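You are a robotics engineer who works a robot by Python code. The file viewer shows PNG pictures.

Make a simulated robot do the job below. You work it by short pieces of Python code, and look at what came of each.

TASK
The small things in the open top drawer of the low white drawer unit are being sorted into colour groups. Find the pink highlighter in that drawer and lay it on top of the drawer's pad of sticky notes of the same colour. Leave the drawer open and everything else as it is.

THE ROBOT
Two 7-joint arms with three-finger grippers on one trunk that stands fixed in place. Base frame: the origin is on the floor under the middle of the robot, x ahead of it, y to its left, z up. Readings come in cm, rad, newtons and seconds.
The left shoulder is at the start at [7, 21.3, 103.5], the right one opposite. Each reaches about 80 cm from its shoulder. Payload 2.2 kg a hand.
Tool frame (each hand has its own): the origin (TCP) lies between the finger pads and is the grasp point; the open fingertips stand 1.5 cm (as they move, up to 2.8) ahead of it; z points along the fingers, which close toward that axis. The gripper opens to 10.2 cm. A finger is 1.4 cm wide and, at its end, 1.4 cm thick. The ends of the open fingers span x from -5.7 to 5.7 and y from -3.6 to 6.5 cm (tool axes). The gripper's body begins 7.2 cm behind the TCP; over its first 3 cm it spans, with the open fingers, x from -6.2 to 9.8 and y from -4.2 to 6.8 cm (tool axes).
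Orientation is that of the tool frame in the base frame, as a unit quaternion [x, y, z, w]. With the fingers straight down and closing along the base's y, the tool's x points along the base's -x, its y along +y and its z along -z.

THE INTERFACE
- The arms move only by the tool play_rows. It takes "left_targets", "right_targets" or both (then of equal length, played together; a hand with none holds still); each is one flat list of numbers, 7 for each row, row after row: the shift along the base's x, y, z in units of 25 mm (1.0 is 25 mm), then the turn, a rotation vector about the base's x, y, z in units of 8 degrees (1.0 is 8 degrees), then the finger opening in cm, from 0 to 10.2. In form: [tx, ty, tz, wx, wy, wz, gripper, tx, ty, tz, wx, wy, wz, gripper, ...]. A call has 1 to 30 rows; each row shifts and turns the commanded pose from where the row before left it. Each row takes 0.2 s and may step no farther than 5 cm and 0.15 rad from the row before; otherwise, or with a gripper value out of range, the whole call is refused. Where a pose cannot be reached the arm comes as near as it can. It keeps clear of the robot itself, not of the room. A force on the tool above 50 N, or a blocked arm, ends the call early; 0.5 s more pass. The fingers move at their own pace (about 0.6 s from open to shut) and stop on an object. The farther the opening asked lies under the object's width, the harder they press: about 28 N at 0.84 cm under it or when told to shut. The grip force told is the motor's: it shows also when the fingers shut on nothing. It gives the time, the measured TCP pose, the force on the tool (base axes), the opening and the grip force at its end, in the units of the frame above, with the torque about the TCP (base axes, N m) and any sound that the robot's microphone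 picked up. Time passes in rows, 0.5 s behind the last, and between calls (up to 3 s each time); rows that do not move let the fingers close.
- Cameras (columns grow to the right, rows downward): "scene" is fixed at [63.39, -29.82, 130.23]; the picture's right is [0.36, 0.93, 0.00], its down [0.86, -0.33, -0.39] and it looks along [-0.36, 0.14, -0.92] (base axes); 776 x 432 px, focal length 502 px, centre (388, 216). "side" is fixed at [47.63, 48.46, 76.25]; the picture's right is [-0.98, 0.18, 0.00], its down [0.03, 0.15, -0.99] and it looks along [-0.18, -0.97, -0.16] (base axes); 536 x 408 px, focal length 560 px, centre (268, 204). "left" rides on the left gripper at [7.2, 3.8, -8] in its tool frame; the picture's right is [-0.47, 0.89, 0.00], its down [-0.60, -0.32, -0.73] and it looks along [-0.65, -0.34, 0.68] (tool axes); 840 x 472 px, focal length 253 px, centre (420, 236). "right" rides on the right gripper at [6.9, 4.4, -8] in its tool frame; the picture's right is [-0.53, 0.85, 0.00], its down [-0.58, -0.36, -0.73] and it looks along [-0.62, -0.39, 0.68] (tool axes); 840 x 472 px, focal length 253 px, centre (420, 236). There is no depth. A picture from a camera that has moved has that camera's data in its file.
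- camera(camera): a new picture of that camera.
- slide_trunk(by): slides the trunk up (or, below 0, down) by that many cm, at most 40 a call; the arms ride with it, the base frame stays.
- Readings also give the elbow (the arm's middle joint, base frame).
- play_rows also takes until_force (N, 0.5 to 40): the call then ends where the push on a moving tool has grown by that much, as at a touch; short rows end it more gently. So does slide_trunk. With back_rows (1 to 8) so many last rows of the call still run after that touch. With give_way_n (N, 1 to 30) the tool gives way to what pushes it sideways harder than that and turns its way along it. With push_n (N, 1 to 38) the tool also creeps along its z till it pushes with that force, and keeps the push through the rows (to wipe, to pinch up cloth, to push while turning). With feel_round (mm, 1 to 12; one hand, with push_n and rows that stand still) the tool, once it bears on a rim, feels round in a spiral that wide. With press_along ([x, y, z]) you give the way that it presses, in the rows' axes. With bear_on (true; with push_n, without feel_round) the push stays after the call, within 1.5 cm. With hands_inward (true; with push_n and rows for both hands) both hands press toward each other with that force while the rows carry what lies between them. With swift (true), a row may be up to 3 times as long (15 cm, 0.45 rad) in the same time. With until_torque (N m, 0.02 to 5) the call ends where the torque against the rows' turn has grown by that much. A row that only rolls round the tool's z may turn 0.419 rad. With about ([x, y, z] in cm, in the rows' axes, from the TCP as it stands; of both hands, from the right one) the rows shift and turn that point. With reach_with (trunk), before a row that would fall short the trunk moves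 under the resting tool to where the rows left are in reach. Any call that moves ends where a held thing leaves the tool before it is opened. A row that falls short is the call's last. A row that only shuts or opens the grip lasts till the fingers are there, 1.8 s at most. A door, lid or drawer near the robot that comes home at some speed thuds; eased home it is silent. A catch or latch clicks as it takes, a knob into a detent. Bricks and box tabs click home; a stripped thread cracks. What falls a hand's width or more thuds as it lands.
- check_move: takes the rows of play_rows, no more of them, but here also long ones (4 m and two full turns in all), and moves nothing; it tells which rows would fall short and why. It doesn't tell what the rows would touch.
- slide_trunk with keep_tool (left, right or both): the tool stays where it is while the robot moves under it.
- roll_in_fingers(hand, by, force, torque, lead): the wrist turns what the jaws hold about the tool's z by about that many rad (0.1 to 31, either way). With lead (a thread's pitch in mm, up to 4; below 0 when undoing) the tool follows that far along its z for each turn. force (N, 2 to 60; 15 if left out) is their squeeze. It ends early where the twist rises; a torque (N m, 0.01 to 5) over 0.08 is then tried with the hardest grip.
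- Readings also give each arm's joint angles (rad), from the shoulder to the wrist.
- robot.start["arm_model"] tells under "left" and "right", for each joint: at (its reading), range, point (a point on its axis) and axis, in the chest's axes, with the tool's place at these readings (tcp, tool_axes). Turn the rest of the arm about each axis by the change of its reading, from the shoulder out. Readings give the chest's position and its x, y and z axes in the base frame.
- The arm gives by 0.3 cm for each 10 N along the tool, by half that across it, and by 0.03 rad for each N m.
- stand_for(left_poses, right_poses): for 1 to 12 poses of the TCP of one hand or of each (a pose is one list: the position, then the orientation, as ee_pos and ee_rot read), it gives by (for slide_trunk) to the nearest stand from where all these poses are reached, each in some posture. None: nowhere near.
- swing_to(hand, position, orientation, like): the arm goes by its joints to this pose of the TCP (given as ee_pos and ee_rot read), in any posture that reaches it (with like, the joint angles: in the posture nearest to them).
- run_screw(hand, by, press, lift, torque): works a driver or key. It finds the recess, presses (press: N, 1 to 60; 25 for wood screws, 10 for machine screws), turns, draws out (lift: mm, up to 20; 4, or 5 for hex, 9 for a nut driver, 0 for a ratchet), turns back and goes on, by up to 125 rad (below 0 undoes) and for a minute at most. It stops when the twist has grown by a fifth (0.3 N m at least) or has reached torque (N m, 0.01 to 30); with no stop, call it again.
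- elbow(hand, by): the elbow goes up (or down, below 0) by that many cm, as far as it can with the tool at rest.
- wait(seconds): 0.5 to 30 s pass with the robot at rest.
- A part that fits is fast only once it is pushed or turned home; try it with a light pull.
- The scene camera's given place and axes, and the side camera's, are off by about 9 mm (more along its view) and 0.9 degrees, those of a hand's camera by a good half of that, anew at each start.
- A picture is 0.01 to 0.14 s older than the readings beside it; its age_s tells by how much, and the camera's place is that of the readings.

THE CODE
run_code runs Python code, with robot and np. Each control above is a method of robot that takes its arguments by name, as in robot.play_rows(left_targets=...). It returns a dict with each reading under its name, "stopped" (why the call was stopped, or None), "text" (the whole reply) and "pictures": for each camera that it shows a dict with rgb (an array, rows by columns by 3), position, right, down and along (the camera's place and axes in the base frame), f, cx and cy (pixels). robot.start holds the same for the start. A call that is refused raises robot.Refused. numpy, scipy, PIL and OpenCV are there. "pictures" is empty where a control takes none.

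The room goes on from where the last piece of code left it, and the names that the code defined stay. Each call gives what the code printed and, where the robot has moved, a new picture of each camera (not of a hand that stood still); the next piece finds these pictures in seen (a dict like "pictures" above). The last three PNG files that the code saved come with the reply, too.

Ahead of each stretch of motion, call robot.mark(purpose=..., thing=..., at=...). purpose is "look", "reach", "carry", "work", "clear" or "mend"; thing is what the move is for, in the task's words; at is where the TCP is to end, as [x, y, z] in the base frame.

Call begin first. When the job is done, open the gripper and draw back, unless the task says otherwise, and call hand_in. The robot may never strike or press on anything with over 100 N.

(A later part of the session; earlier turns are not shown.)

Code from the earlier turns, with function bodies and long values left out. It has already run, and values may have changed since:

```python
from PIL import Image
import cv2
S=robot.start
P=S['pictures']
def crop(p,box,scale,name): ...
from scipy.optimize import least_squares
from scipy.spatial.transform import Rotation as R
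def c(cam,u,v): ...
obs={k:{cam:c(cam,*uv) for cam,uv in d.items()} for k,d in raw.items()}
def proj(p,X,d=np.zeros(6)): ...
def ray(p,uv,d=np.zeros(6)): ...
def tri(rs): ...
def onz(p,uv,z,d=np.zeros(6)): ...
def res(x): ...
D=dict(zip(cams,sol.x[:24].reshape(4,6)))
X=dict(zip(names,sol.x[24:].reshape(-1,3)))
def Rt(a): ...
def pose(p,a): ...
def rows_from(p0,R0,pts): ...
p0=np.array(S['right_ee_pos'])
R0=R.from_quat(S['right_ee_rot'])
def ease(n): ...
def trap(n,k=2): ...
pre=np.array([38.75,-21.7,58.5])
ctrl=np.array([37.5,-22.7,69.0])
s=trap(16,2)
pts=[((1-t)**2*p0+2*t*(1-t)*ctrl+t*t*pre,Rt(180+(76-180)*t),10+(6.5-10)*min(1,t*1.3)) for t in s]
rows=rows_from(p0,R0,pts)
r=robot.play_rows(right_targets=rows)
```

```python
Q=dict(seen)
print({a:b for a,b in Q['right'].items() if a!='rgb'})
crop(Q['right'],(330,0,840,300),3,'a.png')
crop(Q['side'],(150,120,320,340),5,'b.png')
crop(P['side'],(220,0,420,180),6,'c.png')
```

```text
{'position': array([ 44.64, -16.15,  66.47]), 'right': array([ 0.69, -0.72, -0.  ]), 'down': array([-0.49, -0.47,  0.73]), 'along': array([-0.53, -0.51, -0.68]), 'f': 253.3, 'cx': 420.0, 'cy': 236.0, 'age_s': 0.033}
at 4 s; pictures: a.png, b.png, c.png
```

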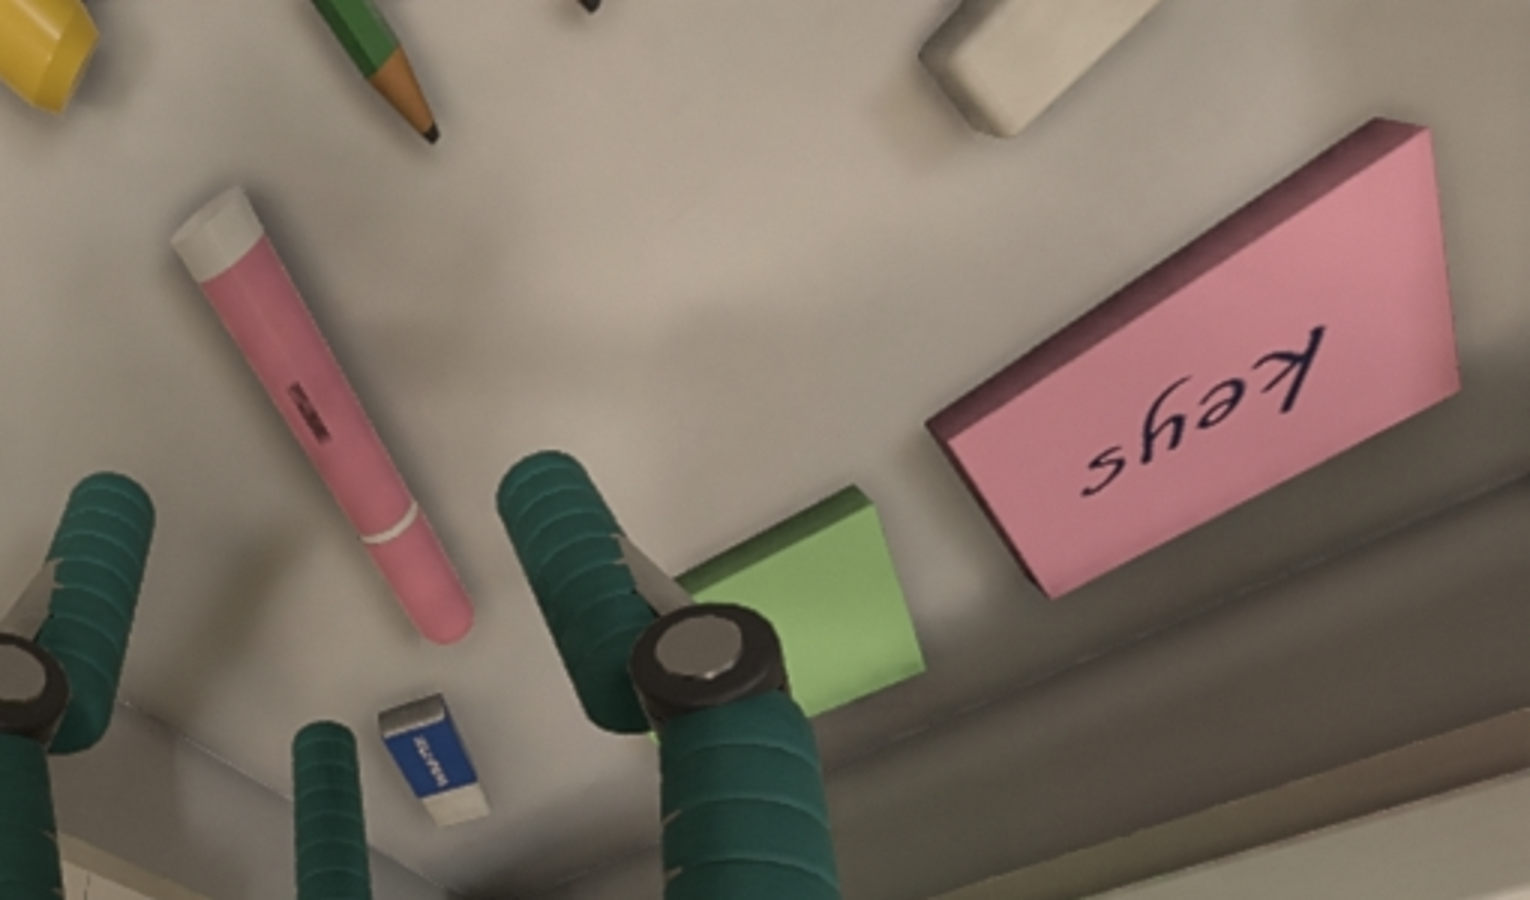

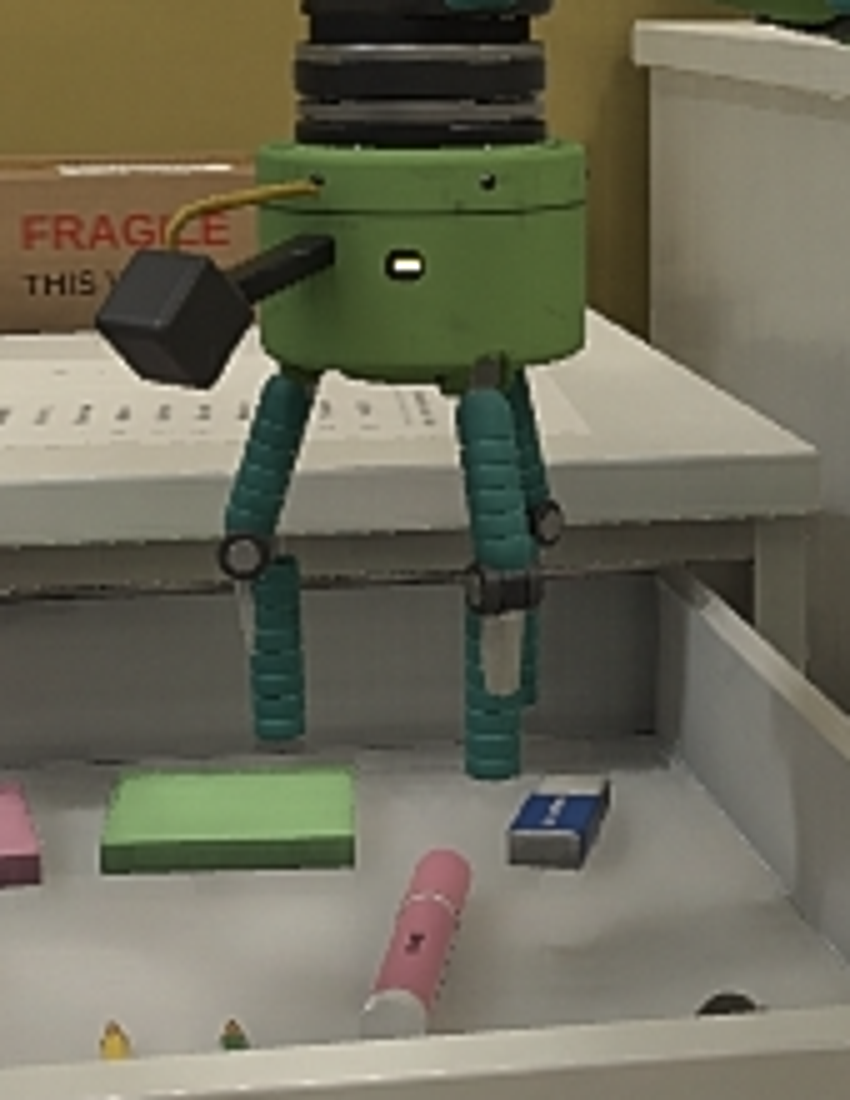

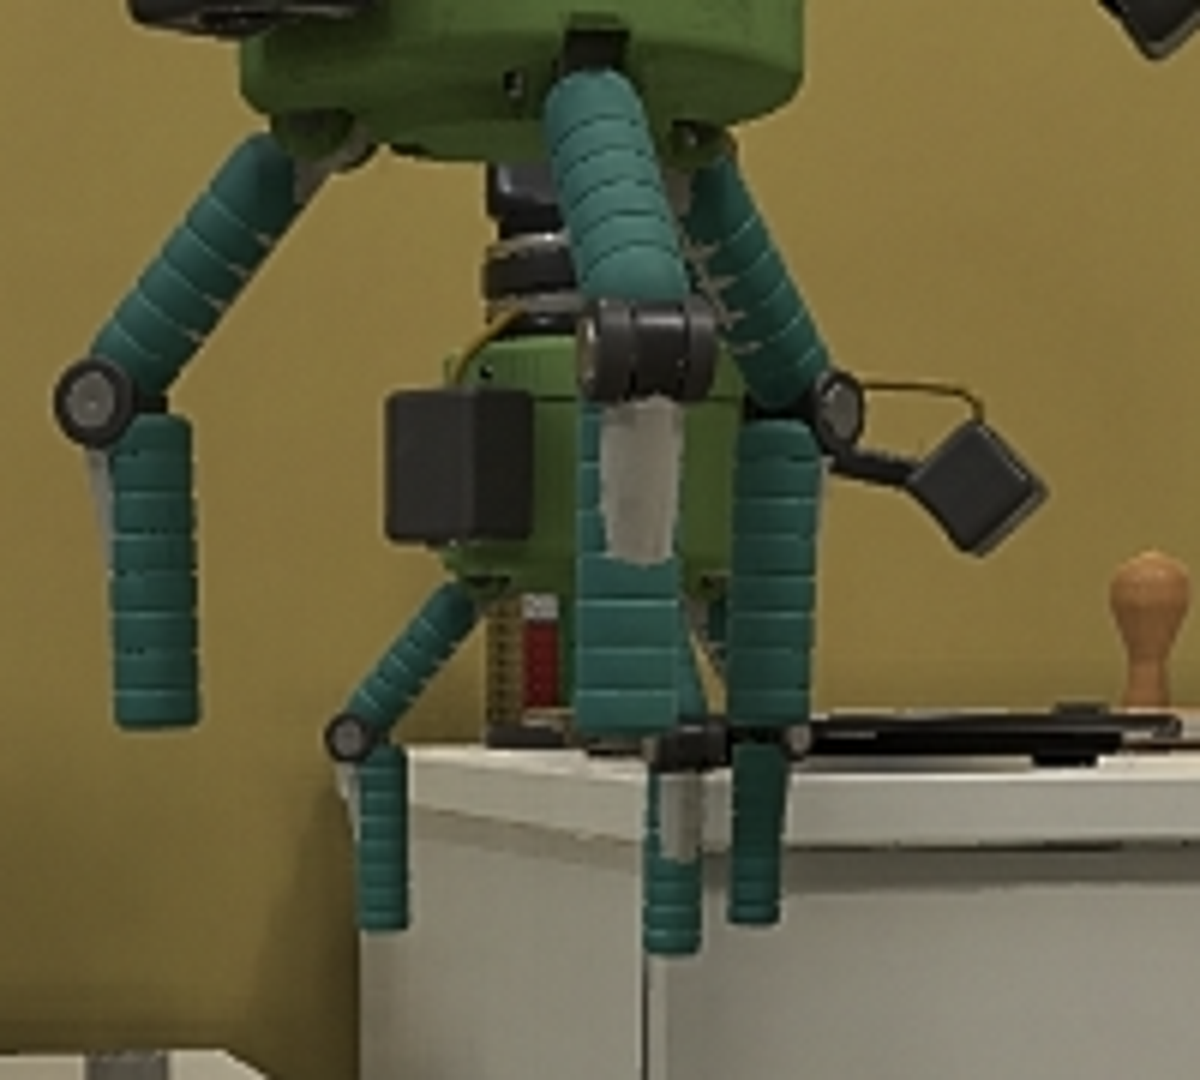

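```python
views={'scene':(P['scene'],0,None),'side':(P['side'],1,None),'left':(P['left'],2,None),
       'right':(P['right'],3,R.from_quat(S['right_ee_rot'])),'r2':(Q['right'],3,R.from_quat(r['right_ee_rot']))}
f2=lambda u,v:(330+u/3,v/3)
for n,uv in dict(pA=(1052,599),pB=(948,440),pC=(1428,127),pD=(1461,389),gC=(873,504),gD=(925,669),gtip=(435,140),hWhite=(204,213),hCap=(452,626)).items(): obs[n]['r2']=f2(*uv)
obs['pBb']=dict(r2=f2(925,424),side=c('side',440,333),left=c('left',609,534),right=c('right',463,619))
obs['pCb']=dict(r2=f2(1377,117),side=c('side',176,357))
obs['gCb']=dict(r2=f2(855,484),side=c('side',502,323))
names=list(obs)
def dd(Dm,v):
    p,j,Rr=views[v]; d=Dm[j]
    return d if Rr is None else np.r_[Rr.apply(d[:3]),Rr.apply(d[3:])]
X0=np.array([tri([ray(views[cm][0],uv) for cm,uv in obs[n].items()]) for n in names])
def tip(pos,rot,ang,w,ahead):
    rr=w/2+0.7;a=np.radians(ang)
    return np.array(pos)+R.from_quat(rot).apply([rr*np.cos(a),rr*np.sin(a),ahead])
fs=lambda u,v:(220+u/6,v/6); fb=lambda u,v:(150+u/5,120+v/5)
known=[(tip(S['right_ee_pos'],S['right_ee_rot'],210,10,1.57),fs(383,931)),(tip(S['right_ee_pos'],S['right_ee_rot'],90,10,1.57),fs(672,953)),(tip(S['right_ee_pos'],S['right_ee_rot'],330,10,1.57),fs(753,923)),
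(tip(S['left_ee_pos'],S['left_ee_rot'],210,10,1.57),fs(158,728)),(tip(S['left_ee_pos'],S['left_ee_rot'],90,10,1.57),fs(626,737))]
def res(x):
    Dm=x[:24].reshape(4,6);Xx=x[24:].reshape(-1,3);o=[]
    for i,n in enumerate(names):
        for cm,uv in obs[n].items():
            o+=list((proj(views[cm][0],Xx[i],dd(Dm,cm))-uv)/((0.5 if n[0] in 'pgy' else 1.5)*(1.5 if cm=='r2' else 1)))
    for Xk,uv in known:o+=list((proj(P['side'],Xk,Dm[1])-uv)/1.0)
    for j in range(4):
        s=1 if j<2 else .55
        o+=list(Dm[j,:3]/(0.55*s))+list(Dm[j,3:]/(0.009*s))
    return np.array(o)
sol=least_squares(res,np.r_[np.zeros(24),X0.ravel()])
Dm=sol.x[:24].reshape(4,6);X=dict(zip(names,sol.x[24:].reshape(-1,3)))
for i,n in enumerate(names):print(n,X[n],[ (cm,(proj(views[cm][0],X[n],dd(Dm,cm))-uv).round(1).tolist()) for cm,uv in obs[n].items()])
print([(proj(P['side'],Xk,Dm[1])-uv).round(1).tolist() for Xk,uv in known])
print(Dm[:,:3],np.degrees(Dm[:,3:]))
for ang,uv in ((90,fb(280,738)),(330,fb(493,776))):
    t0=tip(r['right_ee_pos'],r['right_ee_rot'],ang,6.2,2.5)
    o,v=ray(P['side'],uv,Dm[1]);print(t0,o+v*(t0[1]-o[1])/v[1])
d2=dd(Dm,'r2')
for z in (50.2,50.35):
  e=[onz(Q['right'],f2(*uv),z,d2) for uv in ((200,284),(266,236),(360,540),(417,502))]
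  print(e,np.linalg.norm(e[0]-e[1]),(e[0]+e[1])/2,(e[2]+e[3])/2)
```

```text
pA [ 49.5  -40.09  49.98] [('scene', [-0.1, -0.3]), ('right', [-0.1, -0.0]), ('left', [-0.2, 0.1]), ('side', [-0.7, -0.3]), ('r2', [-0.4, -0.4])]
pB [ 48.83 -32.66  49.97] [('scene', [-0.1, -0.2]), ('right', [0.1, 0.1]), ('left', [-0.5, 0.3]), ('side', [0.0, 0.4]), ('r2', [0.1, -0.3])]
pC [ 56.24 -31.95  50.04] [('scene', [0.0, 0.3]), ('right', [0.2, -0.1]), ('left', [0.1, 0.2]), ('side', [0.2, 0.0]), ('r2', [-0.1, 0.1])]
pD [ 56.9  -39.37  50.08] [('scene', [0.1, 0.3]), ('right', [-0.0, -0.2]), ('left', [0.2, -0.3]), ('side', [0.4, 0.1]), ('r2', [0.3, 0.3])]
gA [ 38.87 -39.89  49.92] [('scene', [0.0, 0.2]), ('right', [0.0, -0.2]), ('side', [0.0, -0.2])]
gB [ 39.56 -32.53  50.07] [('scene', [-0.5, -0.0]), ('right', [0.3, -0.0]), ('side', [-0.0, 0.1])]
gC [ 47.04 -33.25  50.02] [('scene', [-0.2, -0.0]), ('right', [0.2, -0.0]), ('left', [0.1, 0.4]), ('side', [-0.1, 0.3]), ('r2', [-0.2, 0.3])]
gD [ 46.29 -40.59  50.07] [('scene', [0.4, -0.2]), ('right', [-0.5, -0.3]), ('side', [-0.5, -0.1]), ('r2', [0.1, 0.2])]
gtip [ 44.07 -19.58  49.53] [('scene', [-0.0, 0.1]), ('right', [-0.0, 0.2]), ('left', [-0.1, -0.4]), ('side', [-0.1, -0.2]), ('r2', [-0.2, -0.1])]
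ytip [ 47.01 -20.03  49.53] [('scene', [0.0, 0.0]), ('left', [-0.0, 0.0]), ('side', [0.0, 0.0])]
hWhite [ 40.33 -17.13  50.13] [('scene', [0.3, -0.7]), ('right', [-1.1, 1.1]), ('left', [0.6, 0.2]), ('side', [-0.3, 0.2]), ('r2', [-1.8, 0.2])]
hCap [ 37.36 -28.98  49.87] [('scene', [-0.0, 0.3]), ('right', [-0.0, 0.6]), ('side', [0.3, 0.1]), ('r2', [-0.8, -0.1])]
topN [ 23.24 -39.75  59.72] [('scene', [0.9, -0.1]), ('right', [-0.4, 0.7]), ('side', [0.7, 0.6])]
topF [ 64.8  -39.95  59.8 ] [('right', [0.1, -0.0]), ('left', [-0.4, -0.7]), ('side', [-0.3, -0.3])]
frontF [64.32  3.74 57.71] [('scene', [0.6, -0.2]), ('left', [-0.7, -0.1])]
frontN [23.11  3.66 57.26] [('scene', [-0.0, -0.4]), ('side', [-0.2, 0.1])]
pBb [ 48.82 -32.75  49.09] [('r2', [0.5, 0.1]), ('side', [0.3, -0.1]), ('left', [0.4, -0.2]), ('right', [-0.2, -0.2])]
pCb [ 56.3  -32.02  49.07] [('r2', [0.1, 0.0]), ('side', [0.2, 0.2])]
gCb [ 47.08 -33.22  49.12] [('r2', [-0.1, 0.1]), ('side', [-0.2, -0.0])]
[[1.0, -0.2], [-0.1, -0.1], [0.4, 0.1], [0.4, 0.2], [-0.5, -0.2]]
[[ 0.29 -0.17  0.29]
 [ 0.14 -0.14 -0.48]
 [-0.11 -0.2   0.  ]
 [ 0.65 -0.66 -0.2 ]] [[-0.13 -0.33  0.08]
 [ 0.16 -0.23 -0.25]
 [-0.17  0.09 -0.03]
 [-0.31  0.43  0.39]]
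[ 42.62 -22.65  55.91] [ 42.48 -22.65  55.91]
[ 37.87 -18.09  55.91] [ 37.58 -18.09  55.92]
[array([ 39.43, -17.91,  50.2 ]), array([ 40.94, -18.29,  50.2 ]), array([ 37.64, -24.72,  50.2 ]), array([ 39.34, -24.9 ,  50.2 ])] 1.5571187607474393 [ 40.19 -18.1   50.2 ] [ 38.49 -24.81  50.2 ]
[array([ 39.48, -17.89,  50.35]), array([ 40.97, -18.26,  50.35]), array([ 37.7 , -24.63,  50.35]), array([ 39.38, -24.82,  50.35])] 1.5429409894258617 [ 40.23 -18.08  50.35] [ 38.54 -24.72  50.35]
at 4 s; pictures: none, as the robot has not moved
```

```python
def overlay(p,d,pos,rot,w,ahead,box,sc,name):
    im=Image.fromarray(np.asarray(p['rgb']).astype(np.uint8)).crop(box);im=np.array(im.resize((im.width*sc,im.height*sc),Image.BICUBIC))
    im=np.clip(im*1.4,0,255).astype(np.uint8)
    th=np.linspace(0,2*np.pi,40)
    for ang in (90,210,330):
        for ah in (ahead,ahead-2):
            cpt=tip(pos,rot,ang,w,ah);pts=cpt+0.7*np.c_[np.cos(th),np.sin(th),0*th]
            uv=(proj(p,pts,d)-box[:2])*sc
            cv2.polylines(im,[uv.astype(np.int32)],True,(255,255,0),1)
    Image.fromarray(im).save(name)
overlay(Q['right'],d2,r['right_ee_pos'],r['right_ee_rot'],6.2,2.5,(290,120,620,350),4,'a.png')
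overlay(P['right'],dd(Dm,'right'),S['right_ee_pos'],S['right_ee_rot'],10,1.57,(240,120,680,380),3,'b.png')
overlay(P['left'],Dm[2],S['left_ee_pos'],S['left_ee_rot'],10,1.57,(200,120,640,380),3,'c.png')
```

```text
at 4 s; pictures: a.png, b.png, c.png
```

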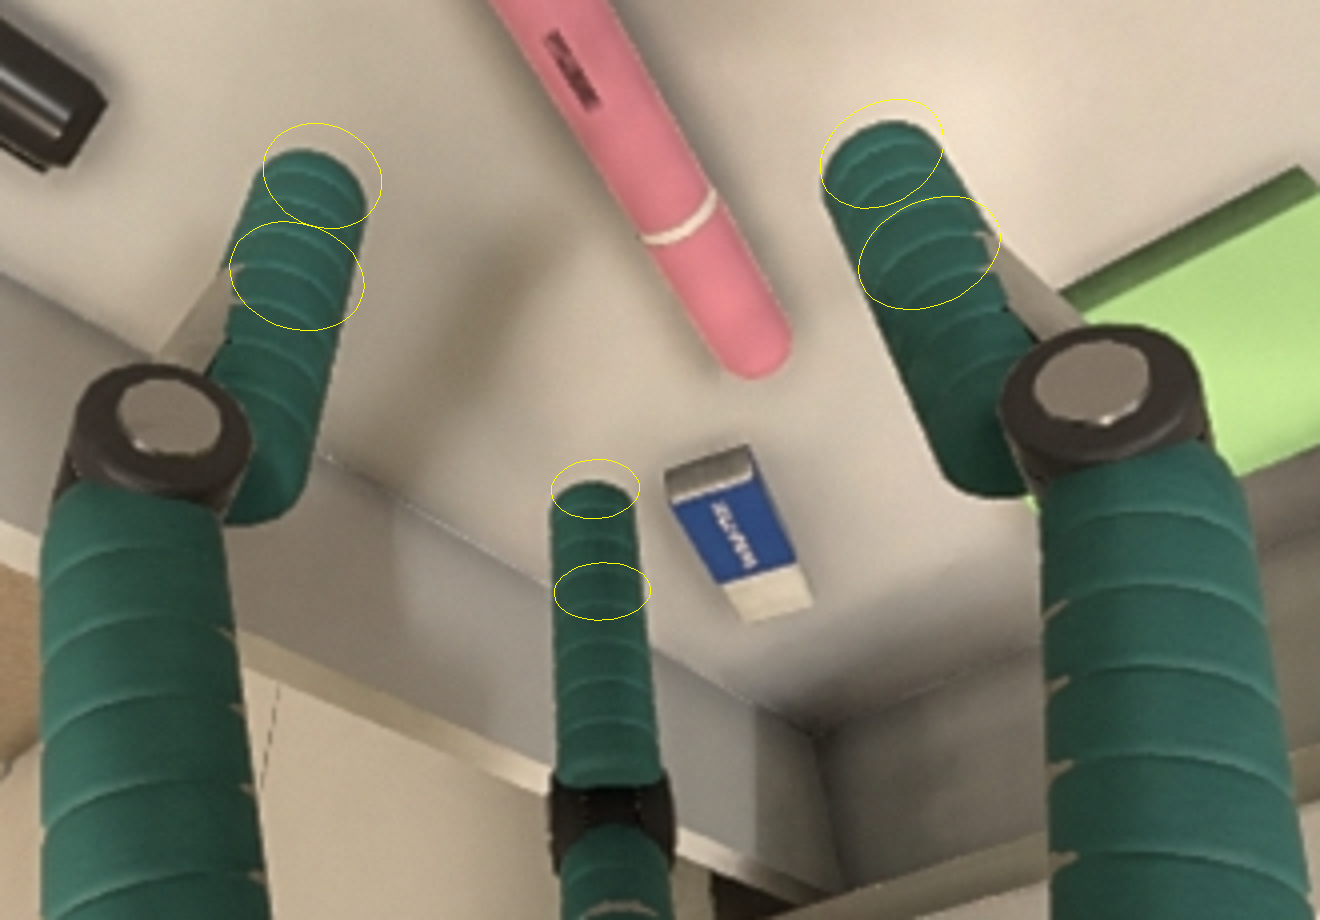

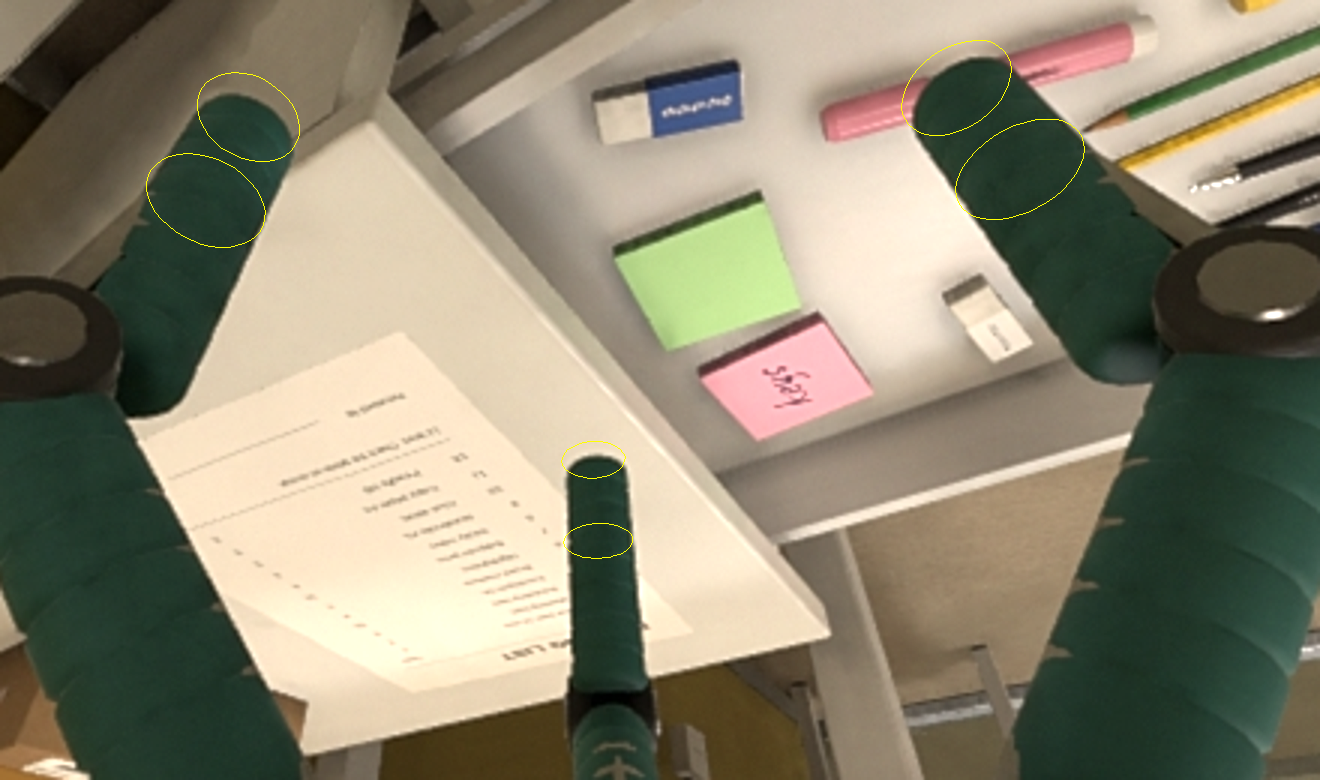

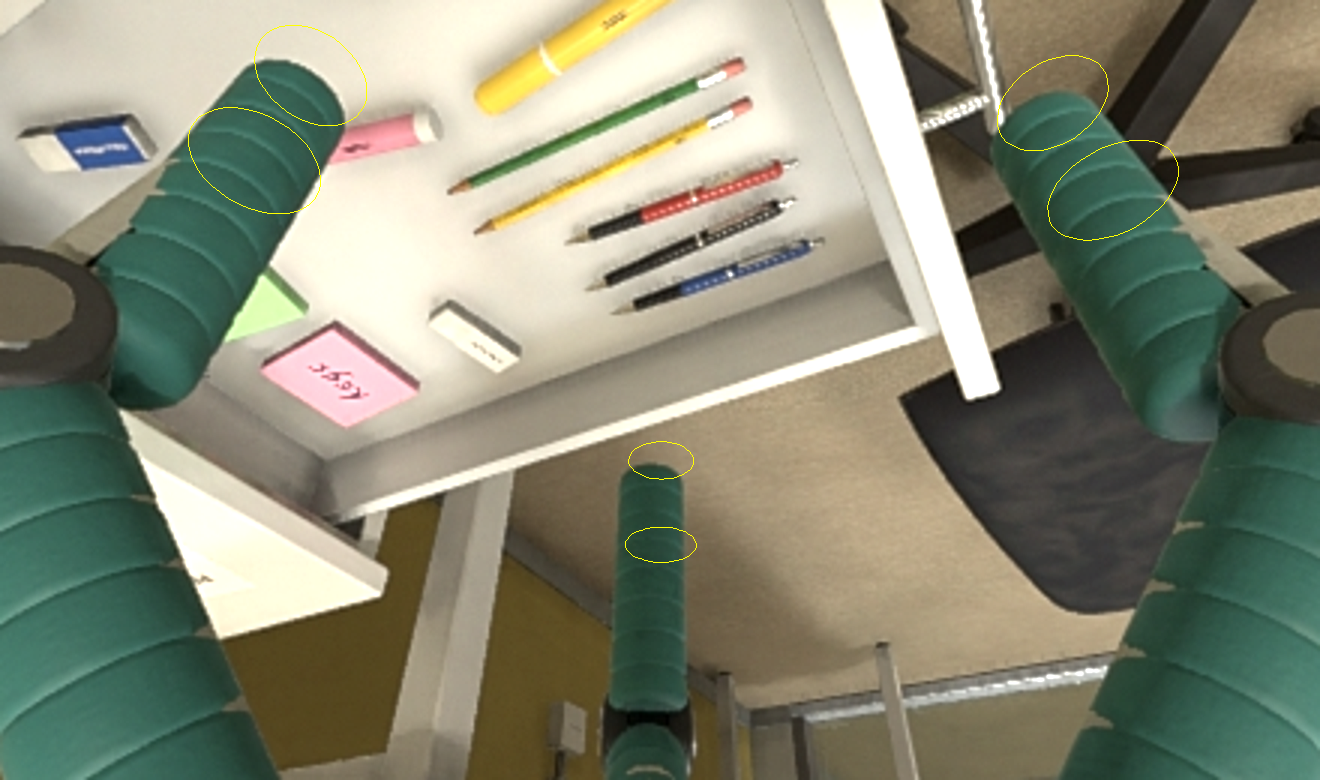

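```python
cur=np.array(r['right_ee_pos']);g=np.array([38.55,-22.25,52.0])
mid=g+[0,0,1.0]
pts=[(np.r_[cur[:2]+(g-cur)[:2]*min(1,t*1.6),cur[2]+(g[2]-cur[2])*t],Rt(76),w) for t,w in zip((.2,.42,.64,.82,.93,1),(6.5,6.1,5.7,5.7,5.7,5.7))]
robot.mark(purpose="reach",thing="pink highlighter",at=g.tolist())
r3=robot.play_rows(right_targets=rows_from(cur,Rt(76),pts),until_force=5);print(r3['text'])
```

```text
time: 7.0
left_ee_pos: [34.86, -1.11, 76.55]
left_ee_rot: [0.0, 1.0, 0.0, 0.0]
left_ft_force: [-0.6, 0.1, -0.7]
left_moment: [0.0, 0.02, 0.02]
left_width: 10.03
left_grip_force: 0.0
left_joint angles: [0.965, 0.194, -1.176, 1.995, 1.087, -2.011, 1.569]
left_elbow: [32.47, 24.46, 87.26]
right_ee_pos: [38.27, -22.08, 51.96]
right_ee_rot: [0.786, 0.618, -0.002, -0.002]
right_ft_force: [0.6, 0.1, 0.3]
right_moment: [-0.01, -0.03, -0.02]
right_width: 5.48
right_grip_force: 0.0
right_joint angles: [0.147, 0.489, -0.524, 1.655, 0.497, -1.541, 2.309]
right_elbow: [13.45, -34.28, 76.9]
right joints allow a turn about the tool's z of: [1.396, -5.934]
trunk travel left (down, up): [-57.3, 36.7]
chest position: [0.05, 0.04, 103.57]
chest axes: [[1.0, 0.0, 0.0], [0.0, 1.0, 0.0], [0.0, 0.0, 1.0]]
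at 7 s; pictures: scene, right, side
```

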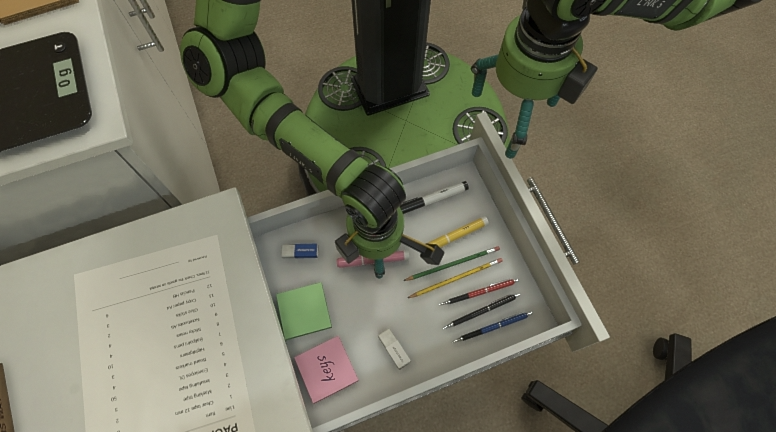

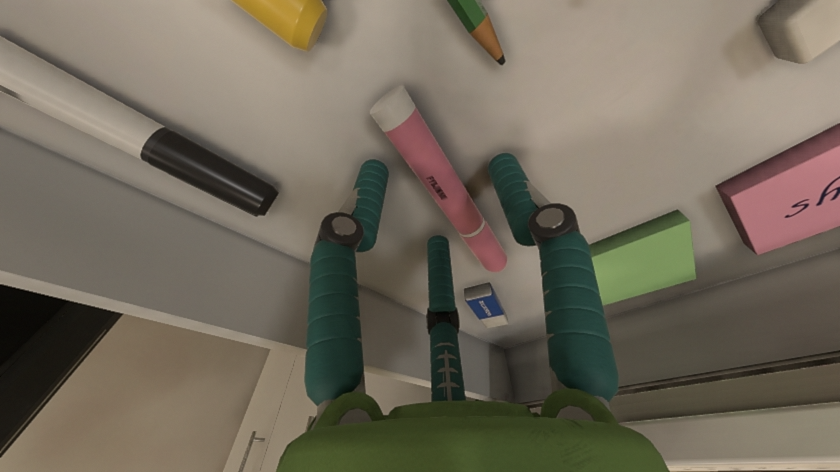

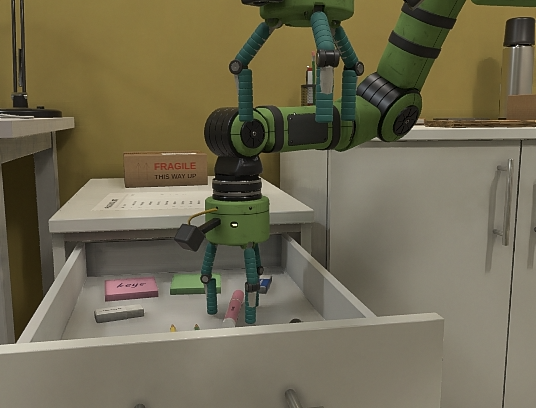

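```python
Q3=dict(seen)
crop(Q3['right'],(330,40,600,340),4,'a.png')
crop(Q3['side'],(180,240,300,340),9,'b.png')
def dR(rr): 
    Rr=R.from_quat(rr['right_ee_rot']);return np.r_[Rr.apply(Dm[3,:3]),Rr.apply(Dm[3,3:])]
for n in ('gtip','hWhite','hCap','pB','pA','gC','gD'):print(n,proj(Q3['right'],X[n],dR(r3)))
Rr=R.from_quat(r3['right_ee_rot'])
for n in ('hWhite','hCap'):print(Rr.inv().apply(X[n]-r3['right_ee_pos']))
```

```text
gtip [503.67  66.11]
hWhite [384.39 102.37]
hCap [496.45 264.16]
pB [729.59 197.48]
pA [756.32 255.35]
gC [688.61 222.38]
gD [695.64 279.79]
[5.3  0.84 1.82]
[-6.92  0.75  2.09]
at 7 s; pictures: a.png, b.png
```

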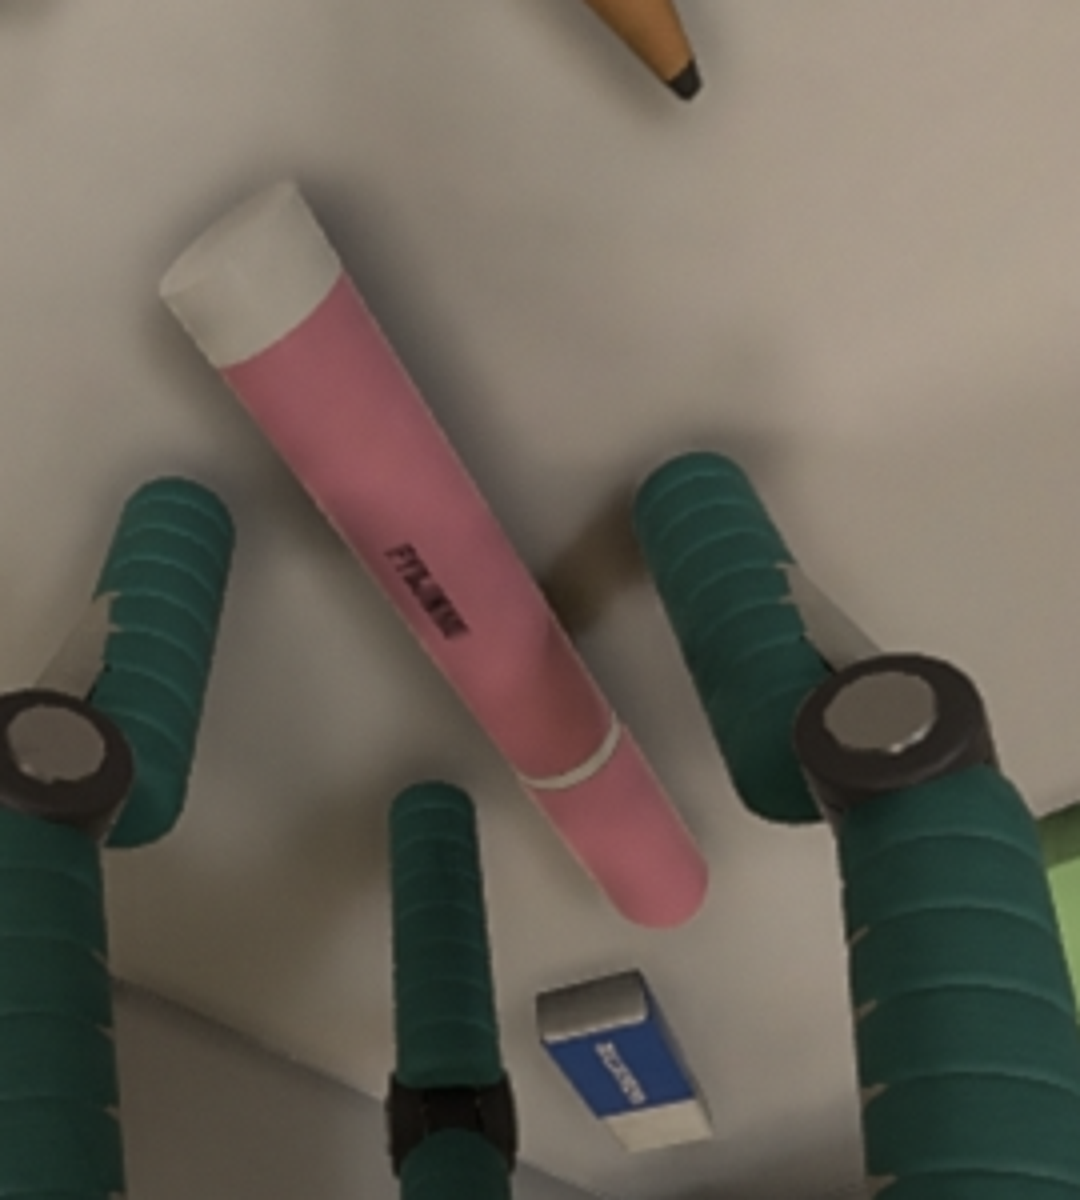

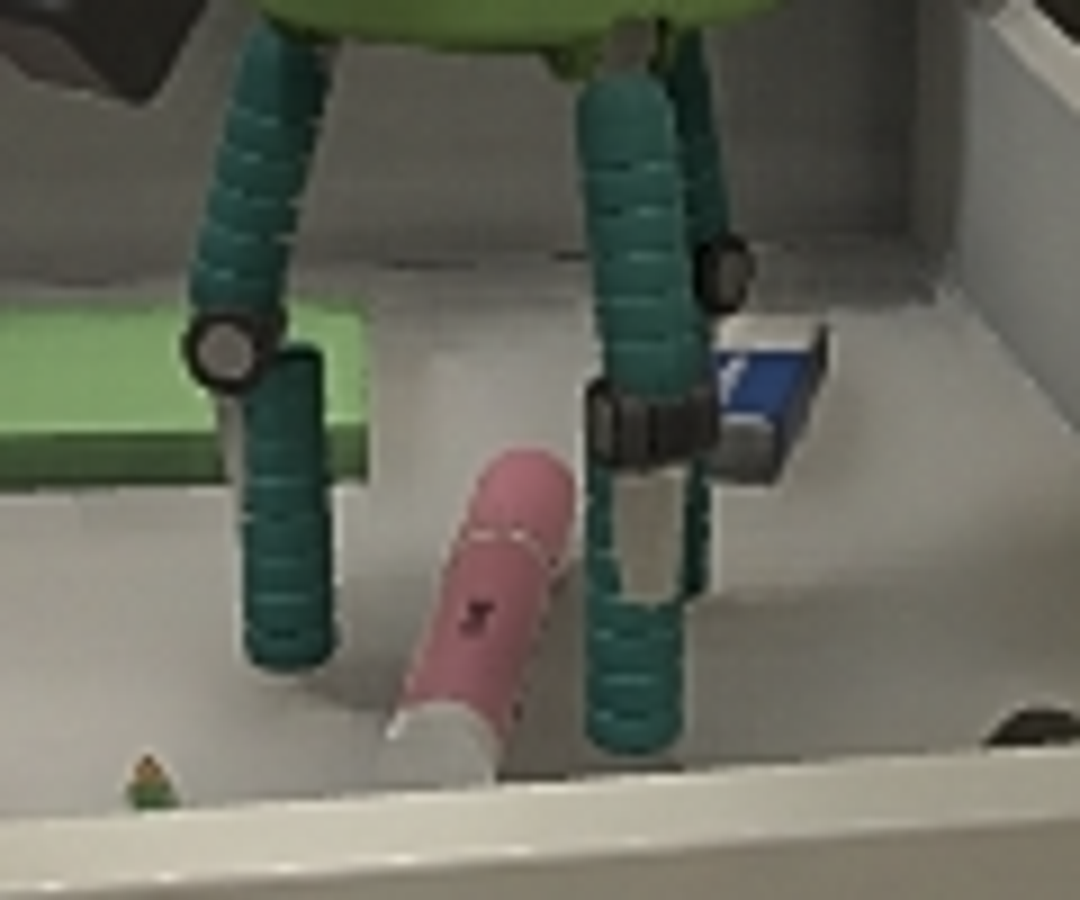

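```python
robot.mark(purpose="reach",thing="pink highlighter",at=[38.45,-22.1,51.95])
rows=[0.04,-0.01,0,0,0,0,4.4, 0.04,-0.01,0,0,0,0,3.4, 0,0,0,0,0,0,2.6, 0,0,0,0,0,0,1.8]
r4=robot.play_rows(right_targets=rows);print(r4['text'])
```

```text
time: 9.1
left_ee_pos: [34.85, -1.11, 76.55]
left_ee_rot: [0.0, 1.0, 0.001, 0.0]
left_ft_force: [0.2, 0.4, 0.6]
left_mean force: [0.28, 0.02, -0.01]
left_moment: [-0.01, -0.04, -0.04]
left_width: 10.03
left_grip_force: 0.1
left_joint angles: [0.965, 0.194, -1.176, 1.995, 1.087, -2.011, 1.569]
left_elbow: [32.47, 24.46, 87.26]
right_ee_pos: [38.56, -22.24, 52.05]
right_ee_rot: [0.786, 0.618, -0.002, -0.002]
right_ft_force: [-0.5, 0.1, 0.3]
right_mean force: [-0.12, -0.2, 0.19]
right_moment: [0.04, 0.0, -0.03]
right_width: 2.21
right_grip_force: 16.1
right_joint angles: [0.154, 0.485, -0.524, 1.642, 0.497, -1.539, 2.304]
right_elbow: [13.7, -34.04, 76.78]
right joints allow a turn about the tool's z of: [1.396, -5.934]
trunk travel left (down, up): [-57.3, 36.7]
chest position: [0.05, 0.04, 103.57]
chest axes: [[1.0, 0.0, 0.0], [0.0, 1.0, 0.0], [0.0, 0.0, 1.0]]
at 9 s; pictures: scene, right, side
```

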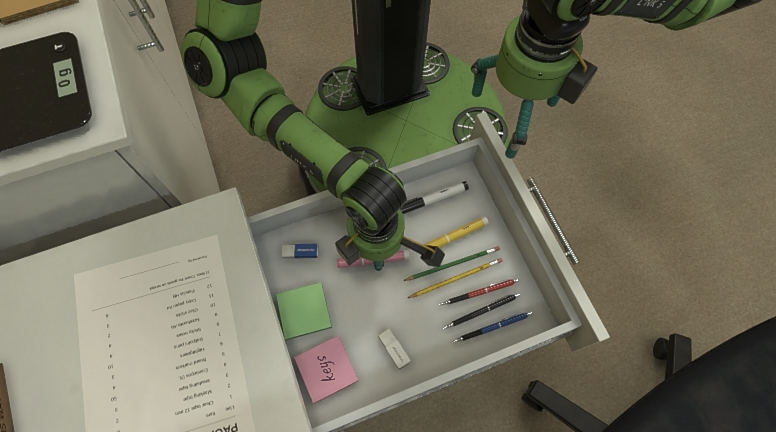

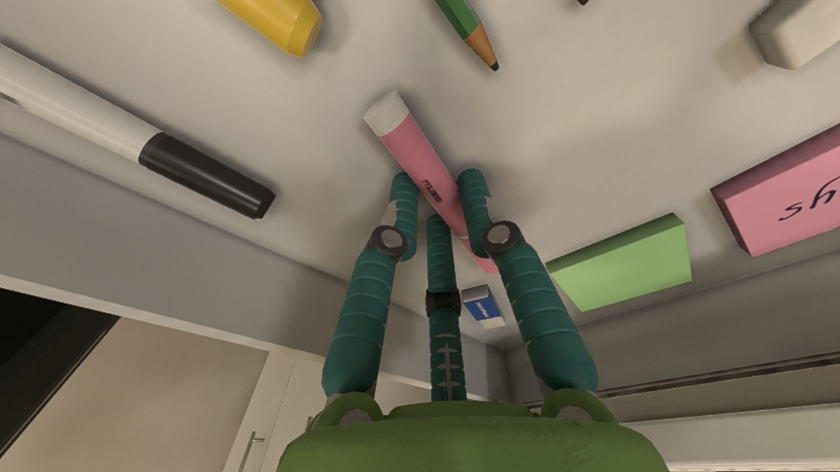

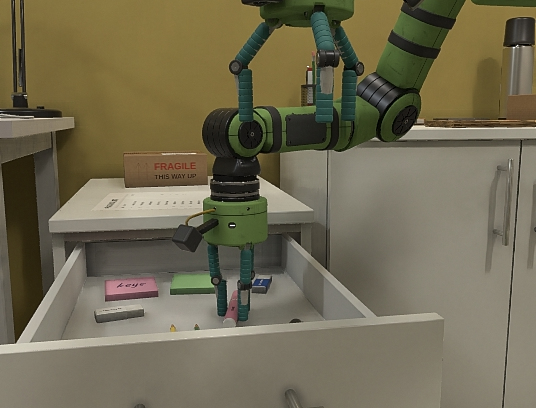

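```python
Q4=dict(seen)
o,v=ray(P['side'],fs(470,544),Dm[1]);bx=o+v*(-29.2-o[1])/v[1];box_up=bx[2]-S['right_ee_pos'][2]
print('box bottom above TCP',box_up,'clearance',52.98+box_up-59.8)
padc=np.mean([X[n] for n in('pA','pB','pC','pD')],0)
A=54
pen_t=np.array([-0.68,0.4,0])
place=padc-Rt(A).apply(pen_t);place[2]=52.98;place[1]+=0.1
print(padc,place)
cur=np.array([38.5,-22.2,52.02]);above=place+[0,0,1.3]
c1=cur+[0.5,0,6.0];c2=above+[-1.0,3.0,3.0]
s=trap(13,2)
pts=[((1-t)**3*cur+3*t*(1-t)**2*c1+3*t*t*(1-t)*c2+t**3*above,Rt(76+(A-76)*t*t*(3-2*t)),1.8) for t in s]
for q in pts:print(q[0])
rows=rows_from(cur,Rt(76),pts)
ck=robot.check_move(right_targets=rows+[0,0,-0.7,0,0,0,1.8])['text'];print(ck)
if 'every row' in ck and 52.98+box_up-59.8>0.5:
    robot.mark(purpose="carry",thing="pink highlighter",at=place.tolist())
    r5=robot.play_rows(right_targets=rows);print(r5['text'])
```

```text
box bottom above TCP 7.914673802101461 clearance 1.094673802101461
[ 52.87 -36.02  50.02] [ 52.95 -35.13  52.98]
[ 38.58 -22.23  52.55]
[ 38.93 -22.43  53.49]
[ 39.86 -23.08  54.65]
[ 41.19 -24.07  55.52]
[ 42.81 -25.33  56.11]
[ 44.61 -26.77  56.44]
[ 46.47 -28.33  56.55]
[ 48.29 -29.92  56.44]
[ 49.96 -31.47  56.14]
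[ 51.36 -32.91  55.67]
[ 52.4  -34.16  55.04]
[ 52.82 -34.84  54.55]
[ 52.95 -35.13  54.28]
every row is in reach
time: 12.3
left_ee_pos: [34.85, -1.11, 76.55]
left_ee_rot: [0.0, 1.0, 0.001, 0.0]
left_ft_force: [-0.5, -0.1, 0.0]
left_moment: [0.01, -0.03, 0.01]
left_width: 10.03
left_grip_force: 0.1
left_joint angles: [0.965, 0.194, -1.176, 1.995, 1.087, -2.011, 1.569]
left_elbow: [32.47, 24.46, 87.26]
right_ee_pos: [52.94, -35.11, 54.16]
right_ee_rot: [0.89, 0.456, -0.002, 0.001]
right_ft_force: [-0.4, -1.0, 0.1]
right_moment: [0.01, 0.0, 0.03]
right_width: 2.21
right_grip_force: 16.7
right_joint angles: [0.649, 0.41, -0.358, 0.815, 0.539, -1.401, 2.154]
right_elbow: [26.15, -32.44, 82.79]
right joints allow a turn about the tool's z of: [1.222, -5.236]
trunk travel left (down, up): [-57.3, 36.7]
chest position: [0.05, 0.04, 103.57]
chest axes: [[1.0, 0.0, 0.0], [0.0, 1.0, 0.0], [0.0, 0.0, 1.0]]
at 12 s; pictures: scene, right, side
```

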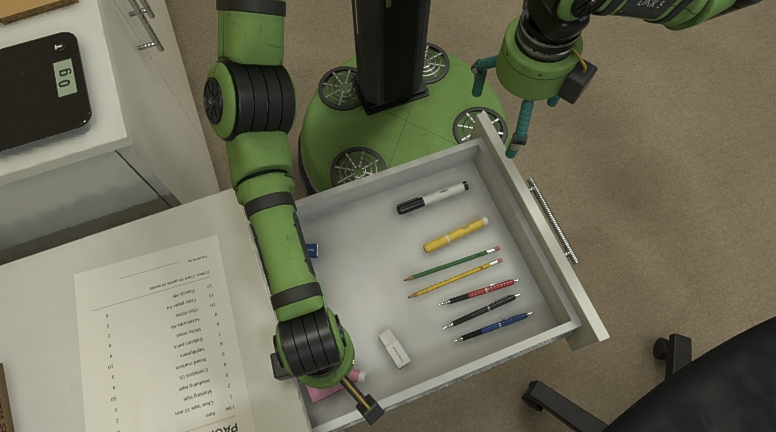

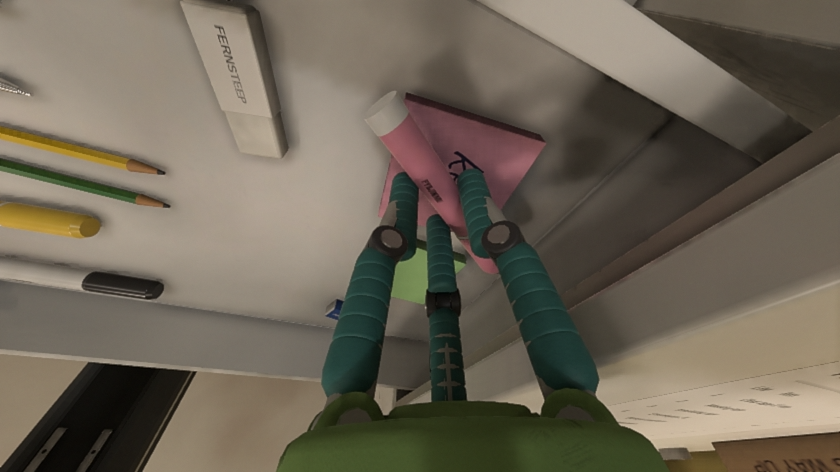

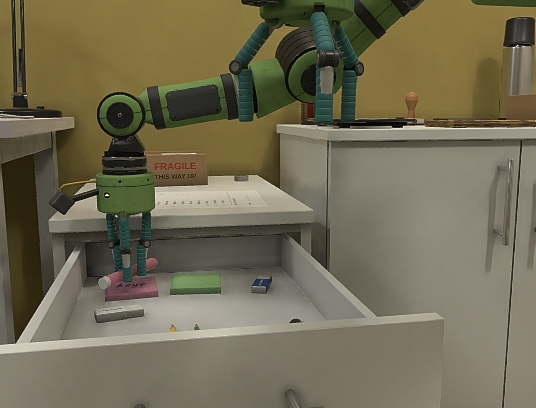

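```python
Q5=dict(seen);d5=dR(r5)
for n in ('pA','pB','pC','pD','gtip','ytip'):print(n,X[n],proj(Q5['right'],X[n],d5))
crop(Q5['right'],(340,70,580,310),5,'a.png')
crop(Q5['side'],(40,160,200,330),6,'b.png')
for uv in ((405,98),(546,143),(379,217)):print(onz(Q5['right'],uv,50.03,d5))
```

```text
pA [ 49.5  -40.09  49.98] [477.36 237.35]
pB [ 48.83 -32.66  49.97] [375.25 215.8 ]
pC [ 56.24 -31.95  50.04] [400.13 100.74]
pD [ 56.9  -39.37  50.08] [539.91 144.65]
gtip [ 44.07 -19.58  49.53] [165.84 207.48]
ytip [ 47.01 -20.03  49.53] [159.78 174.1 ]
[ 56.43 -32.13  50.03]
[ 57.08 -39.64  50.03]
[ 48.88 -32.92  50.03]
at 12 s; pictures: a.png, b.png
```

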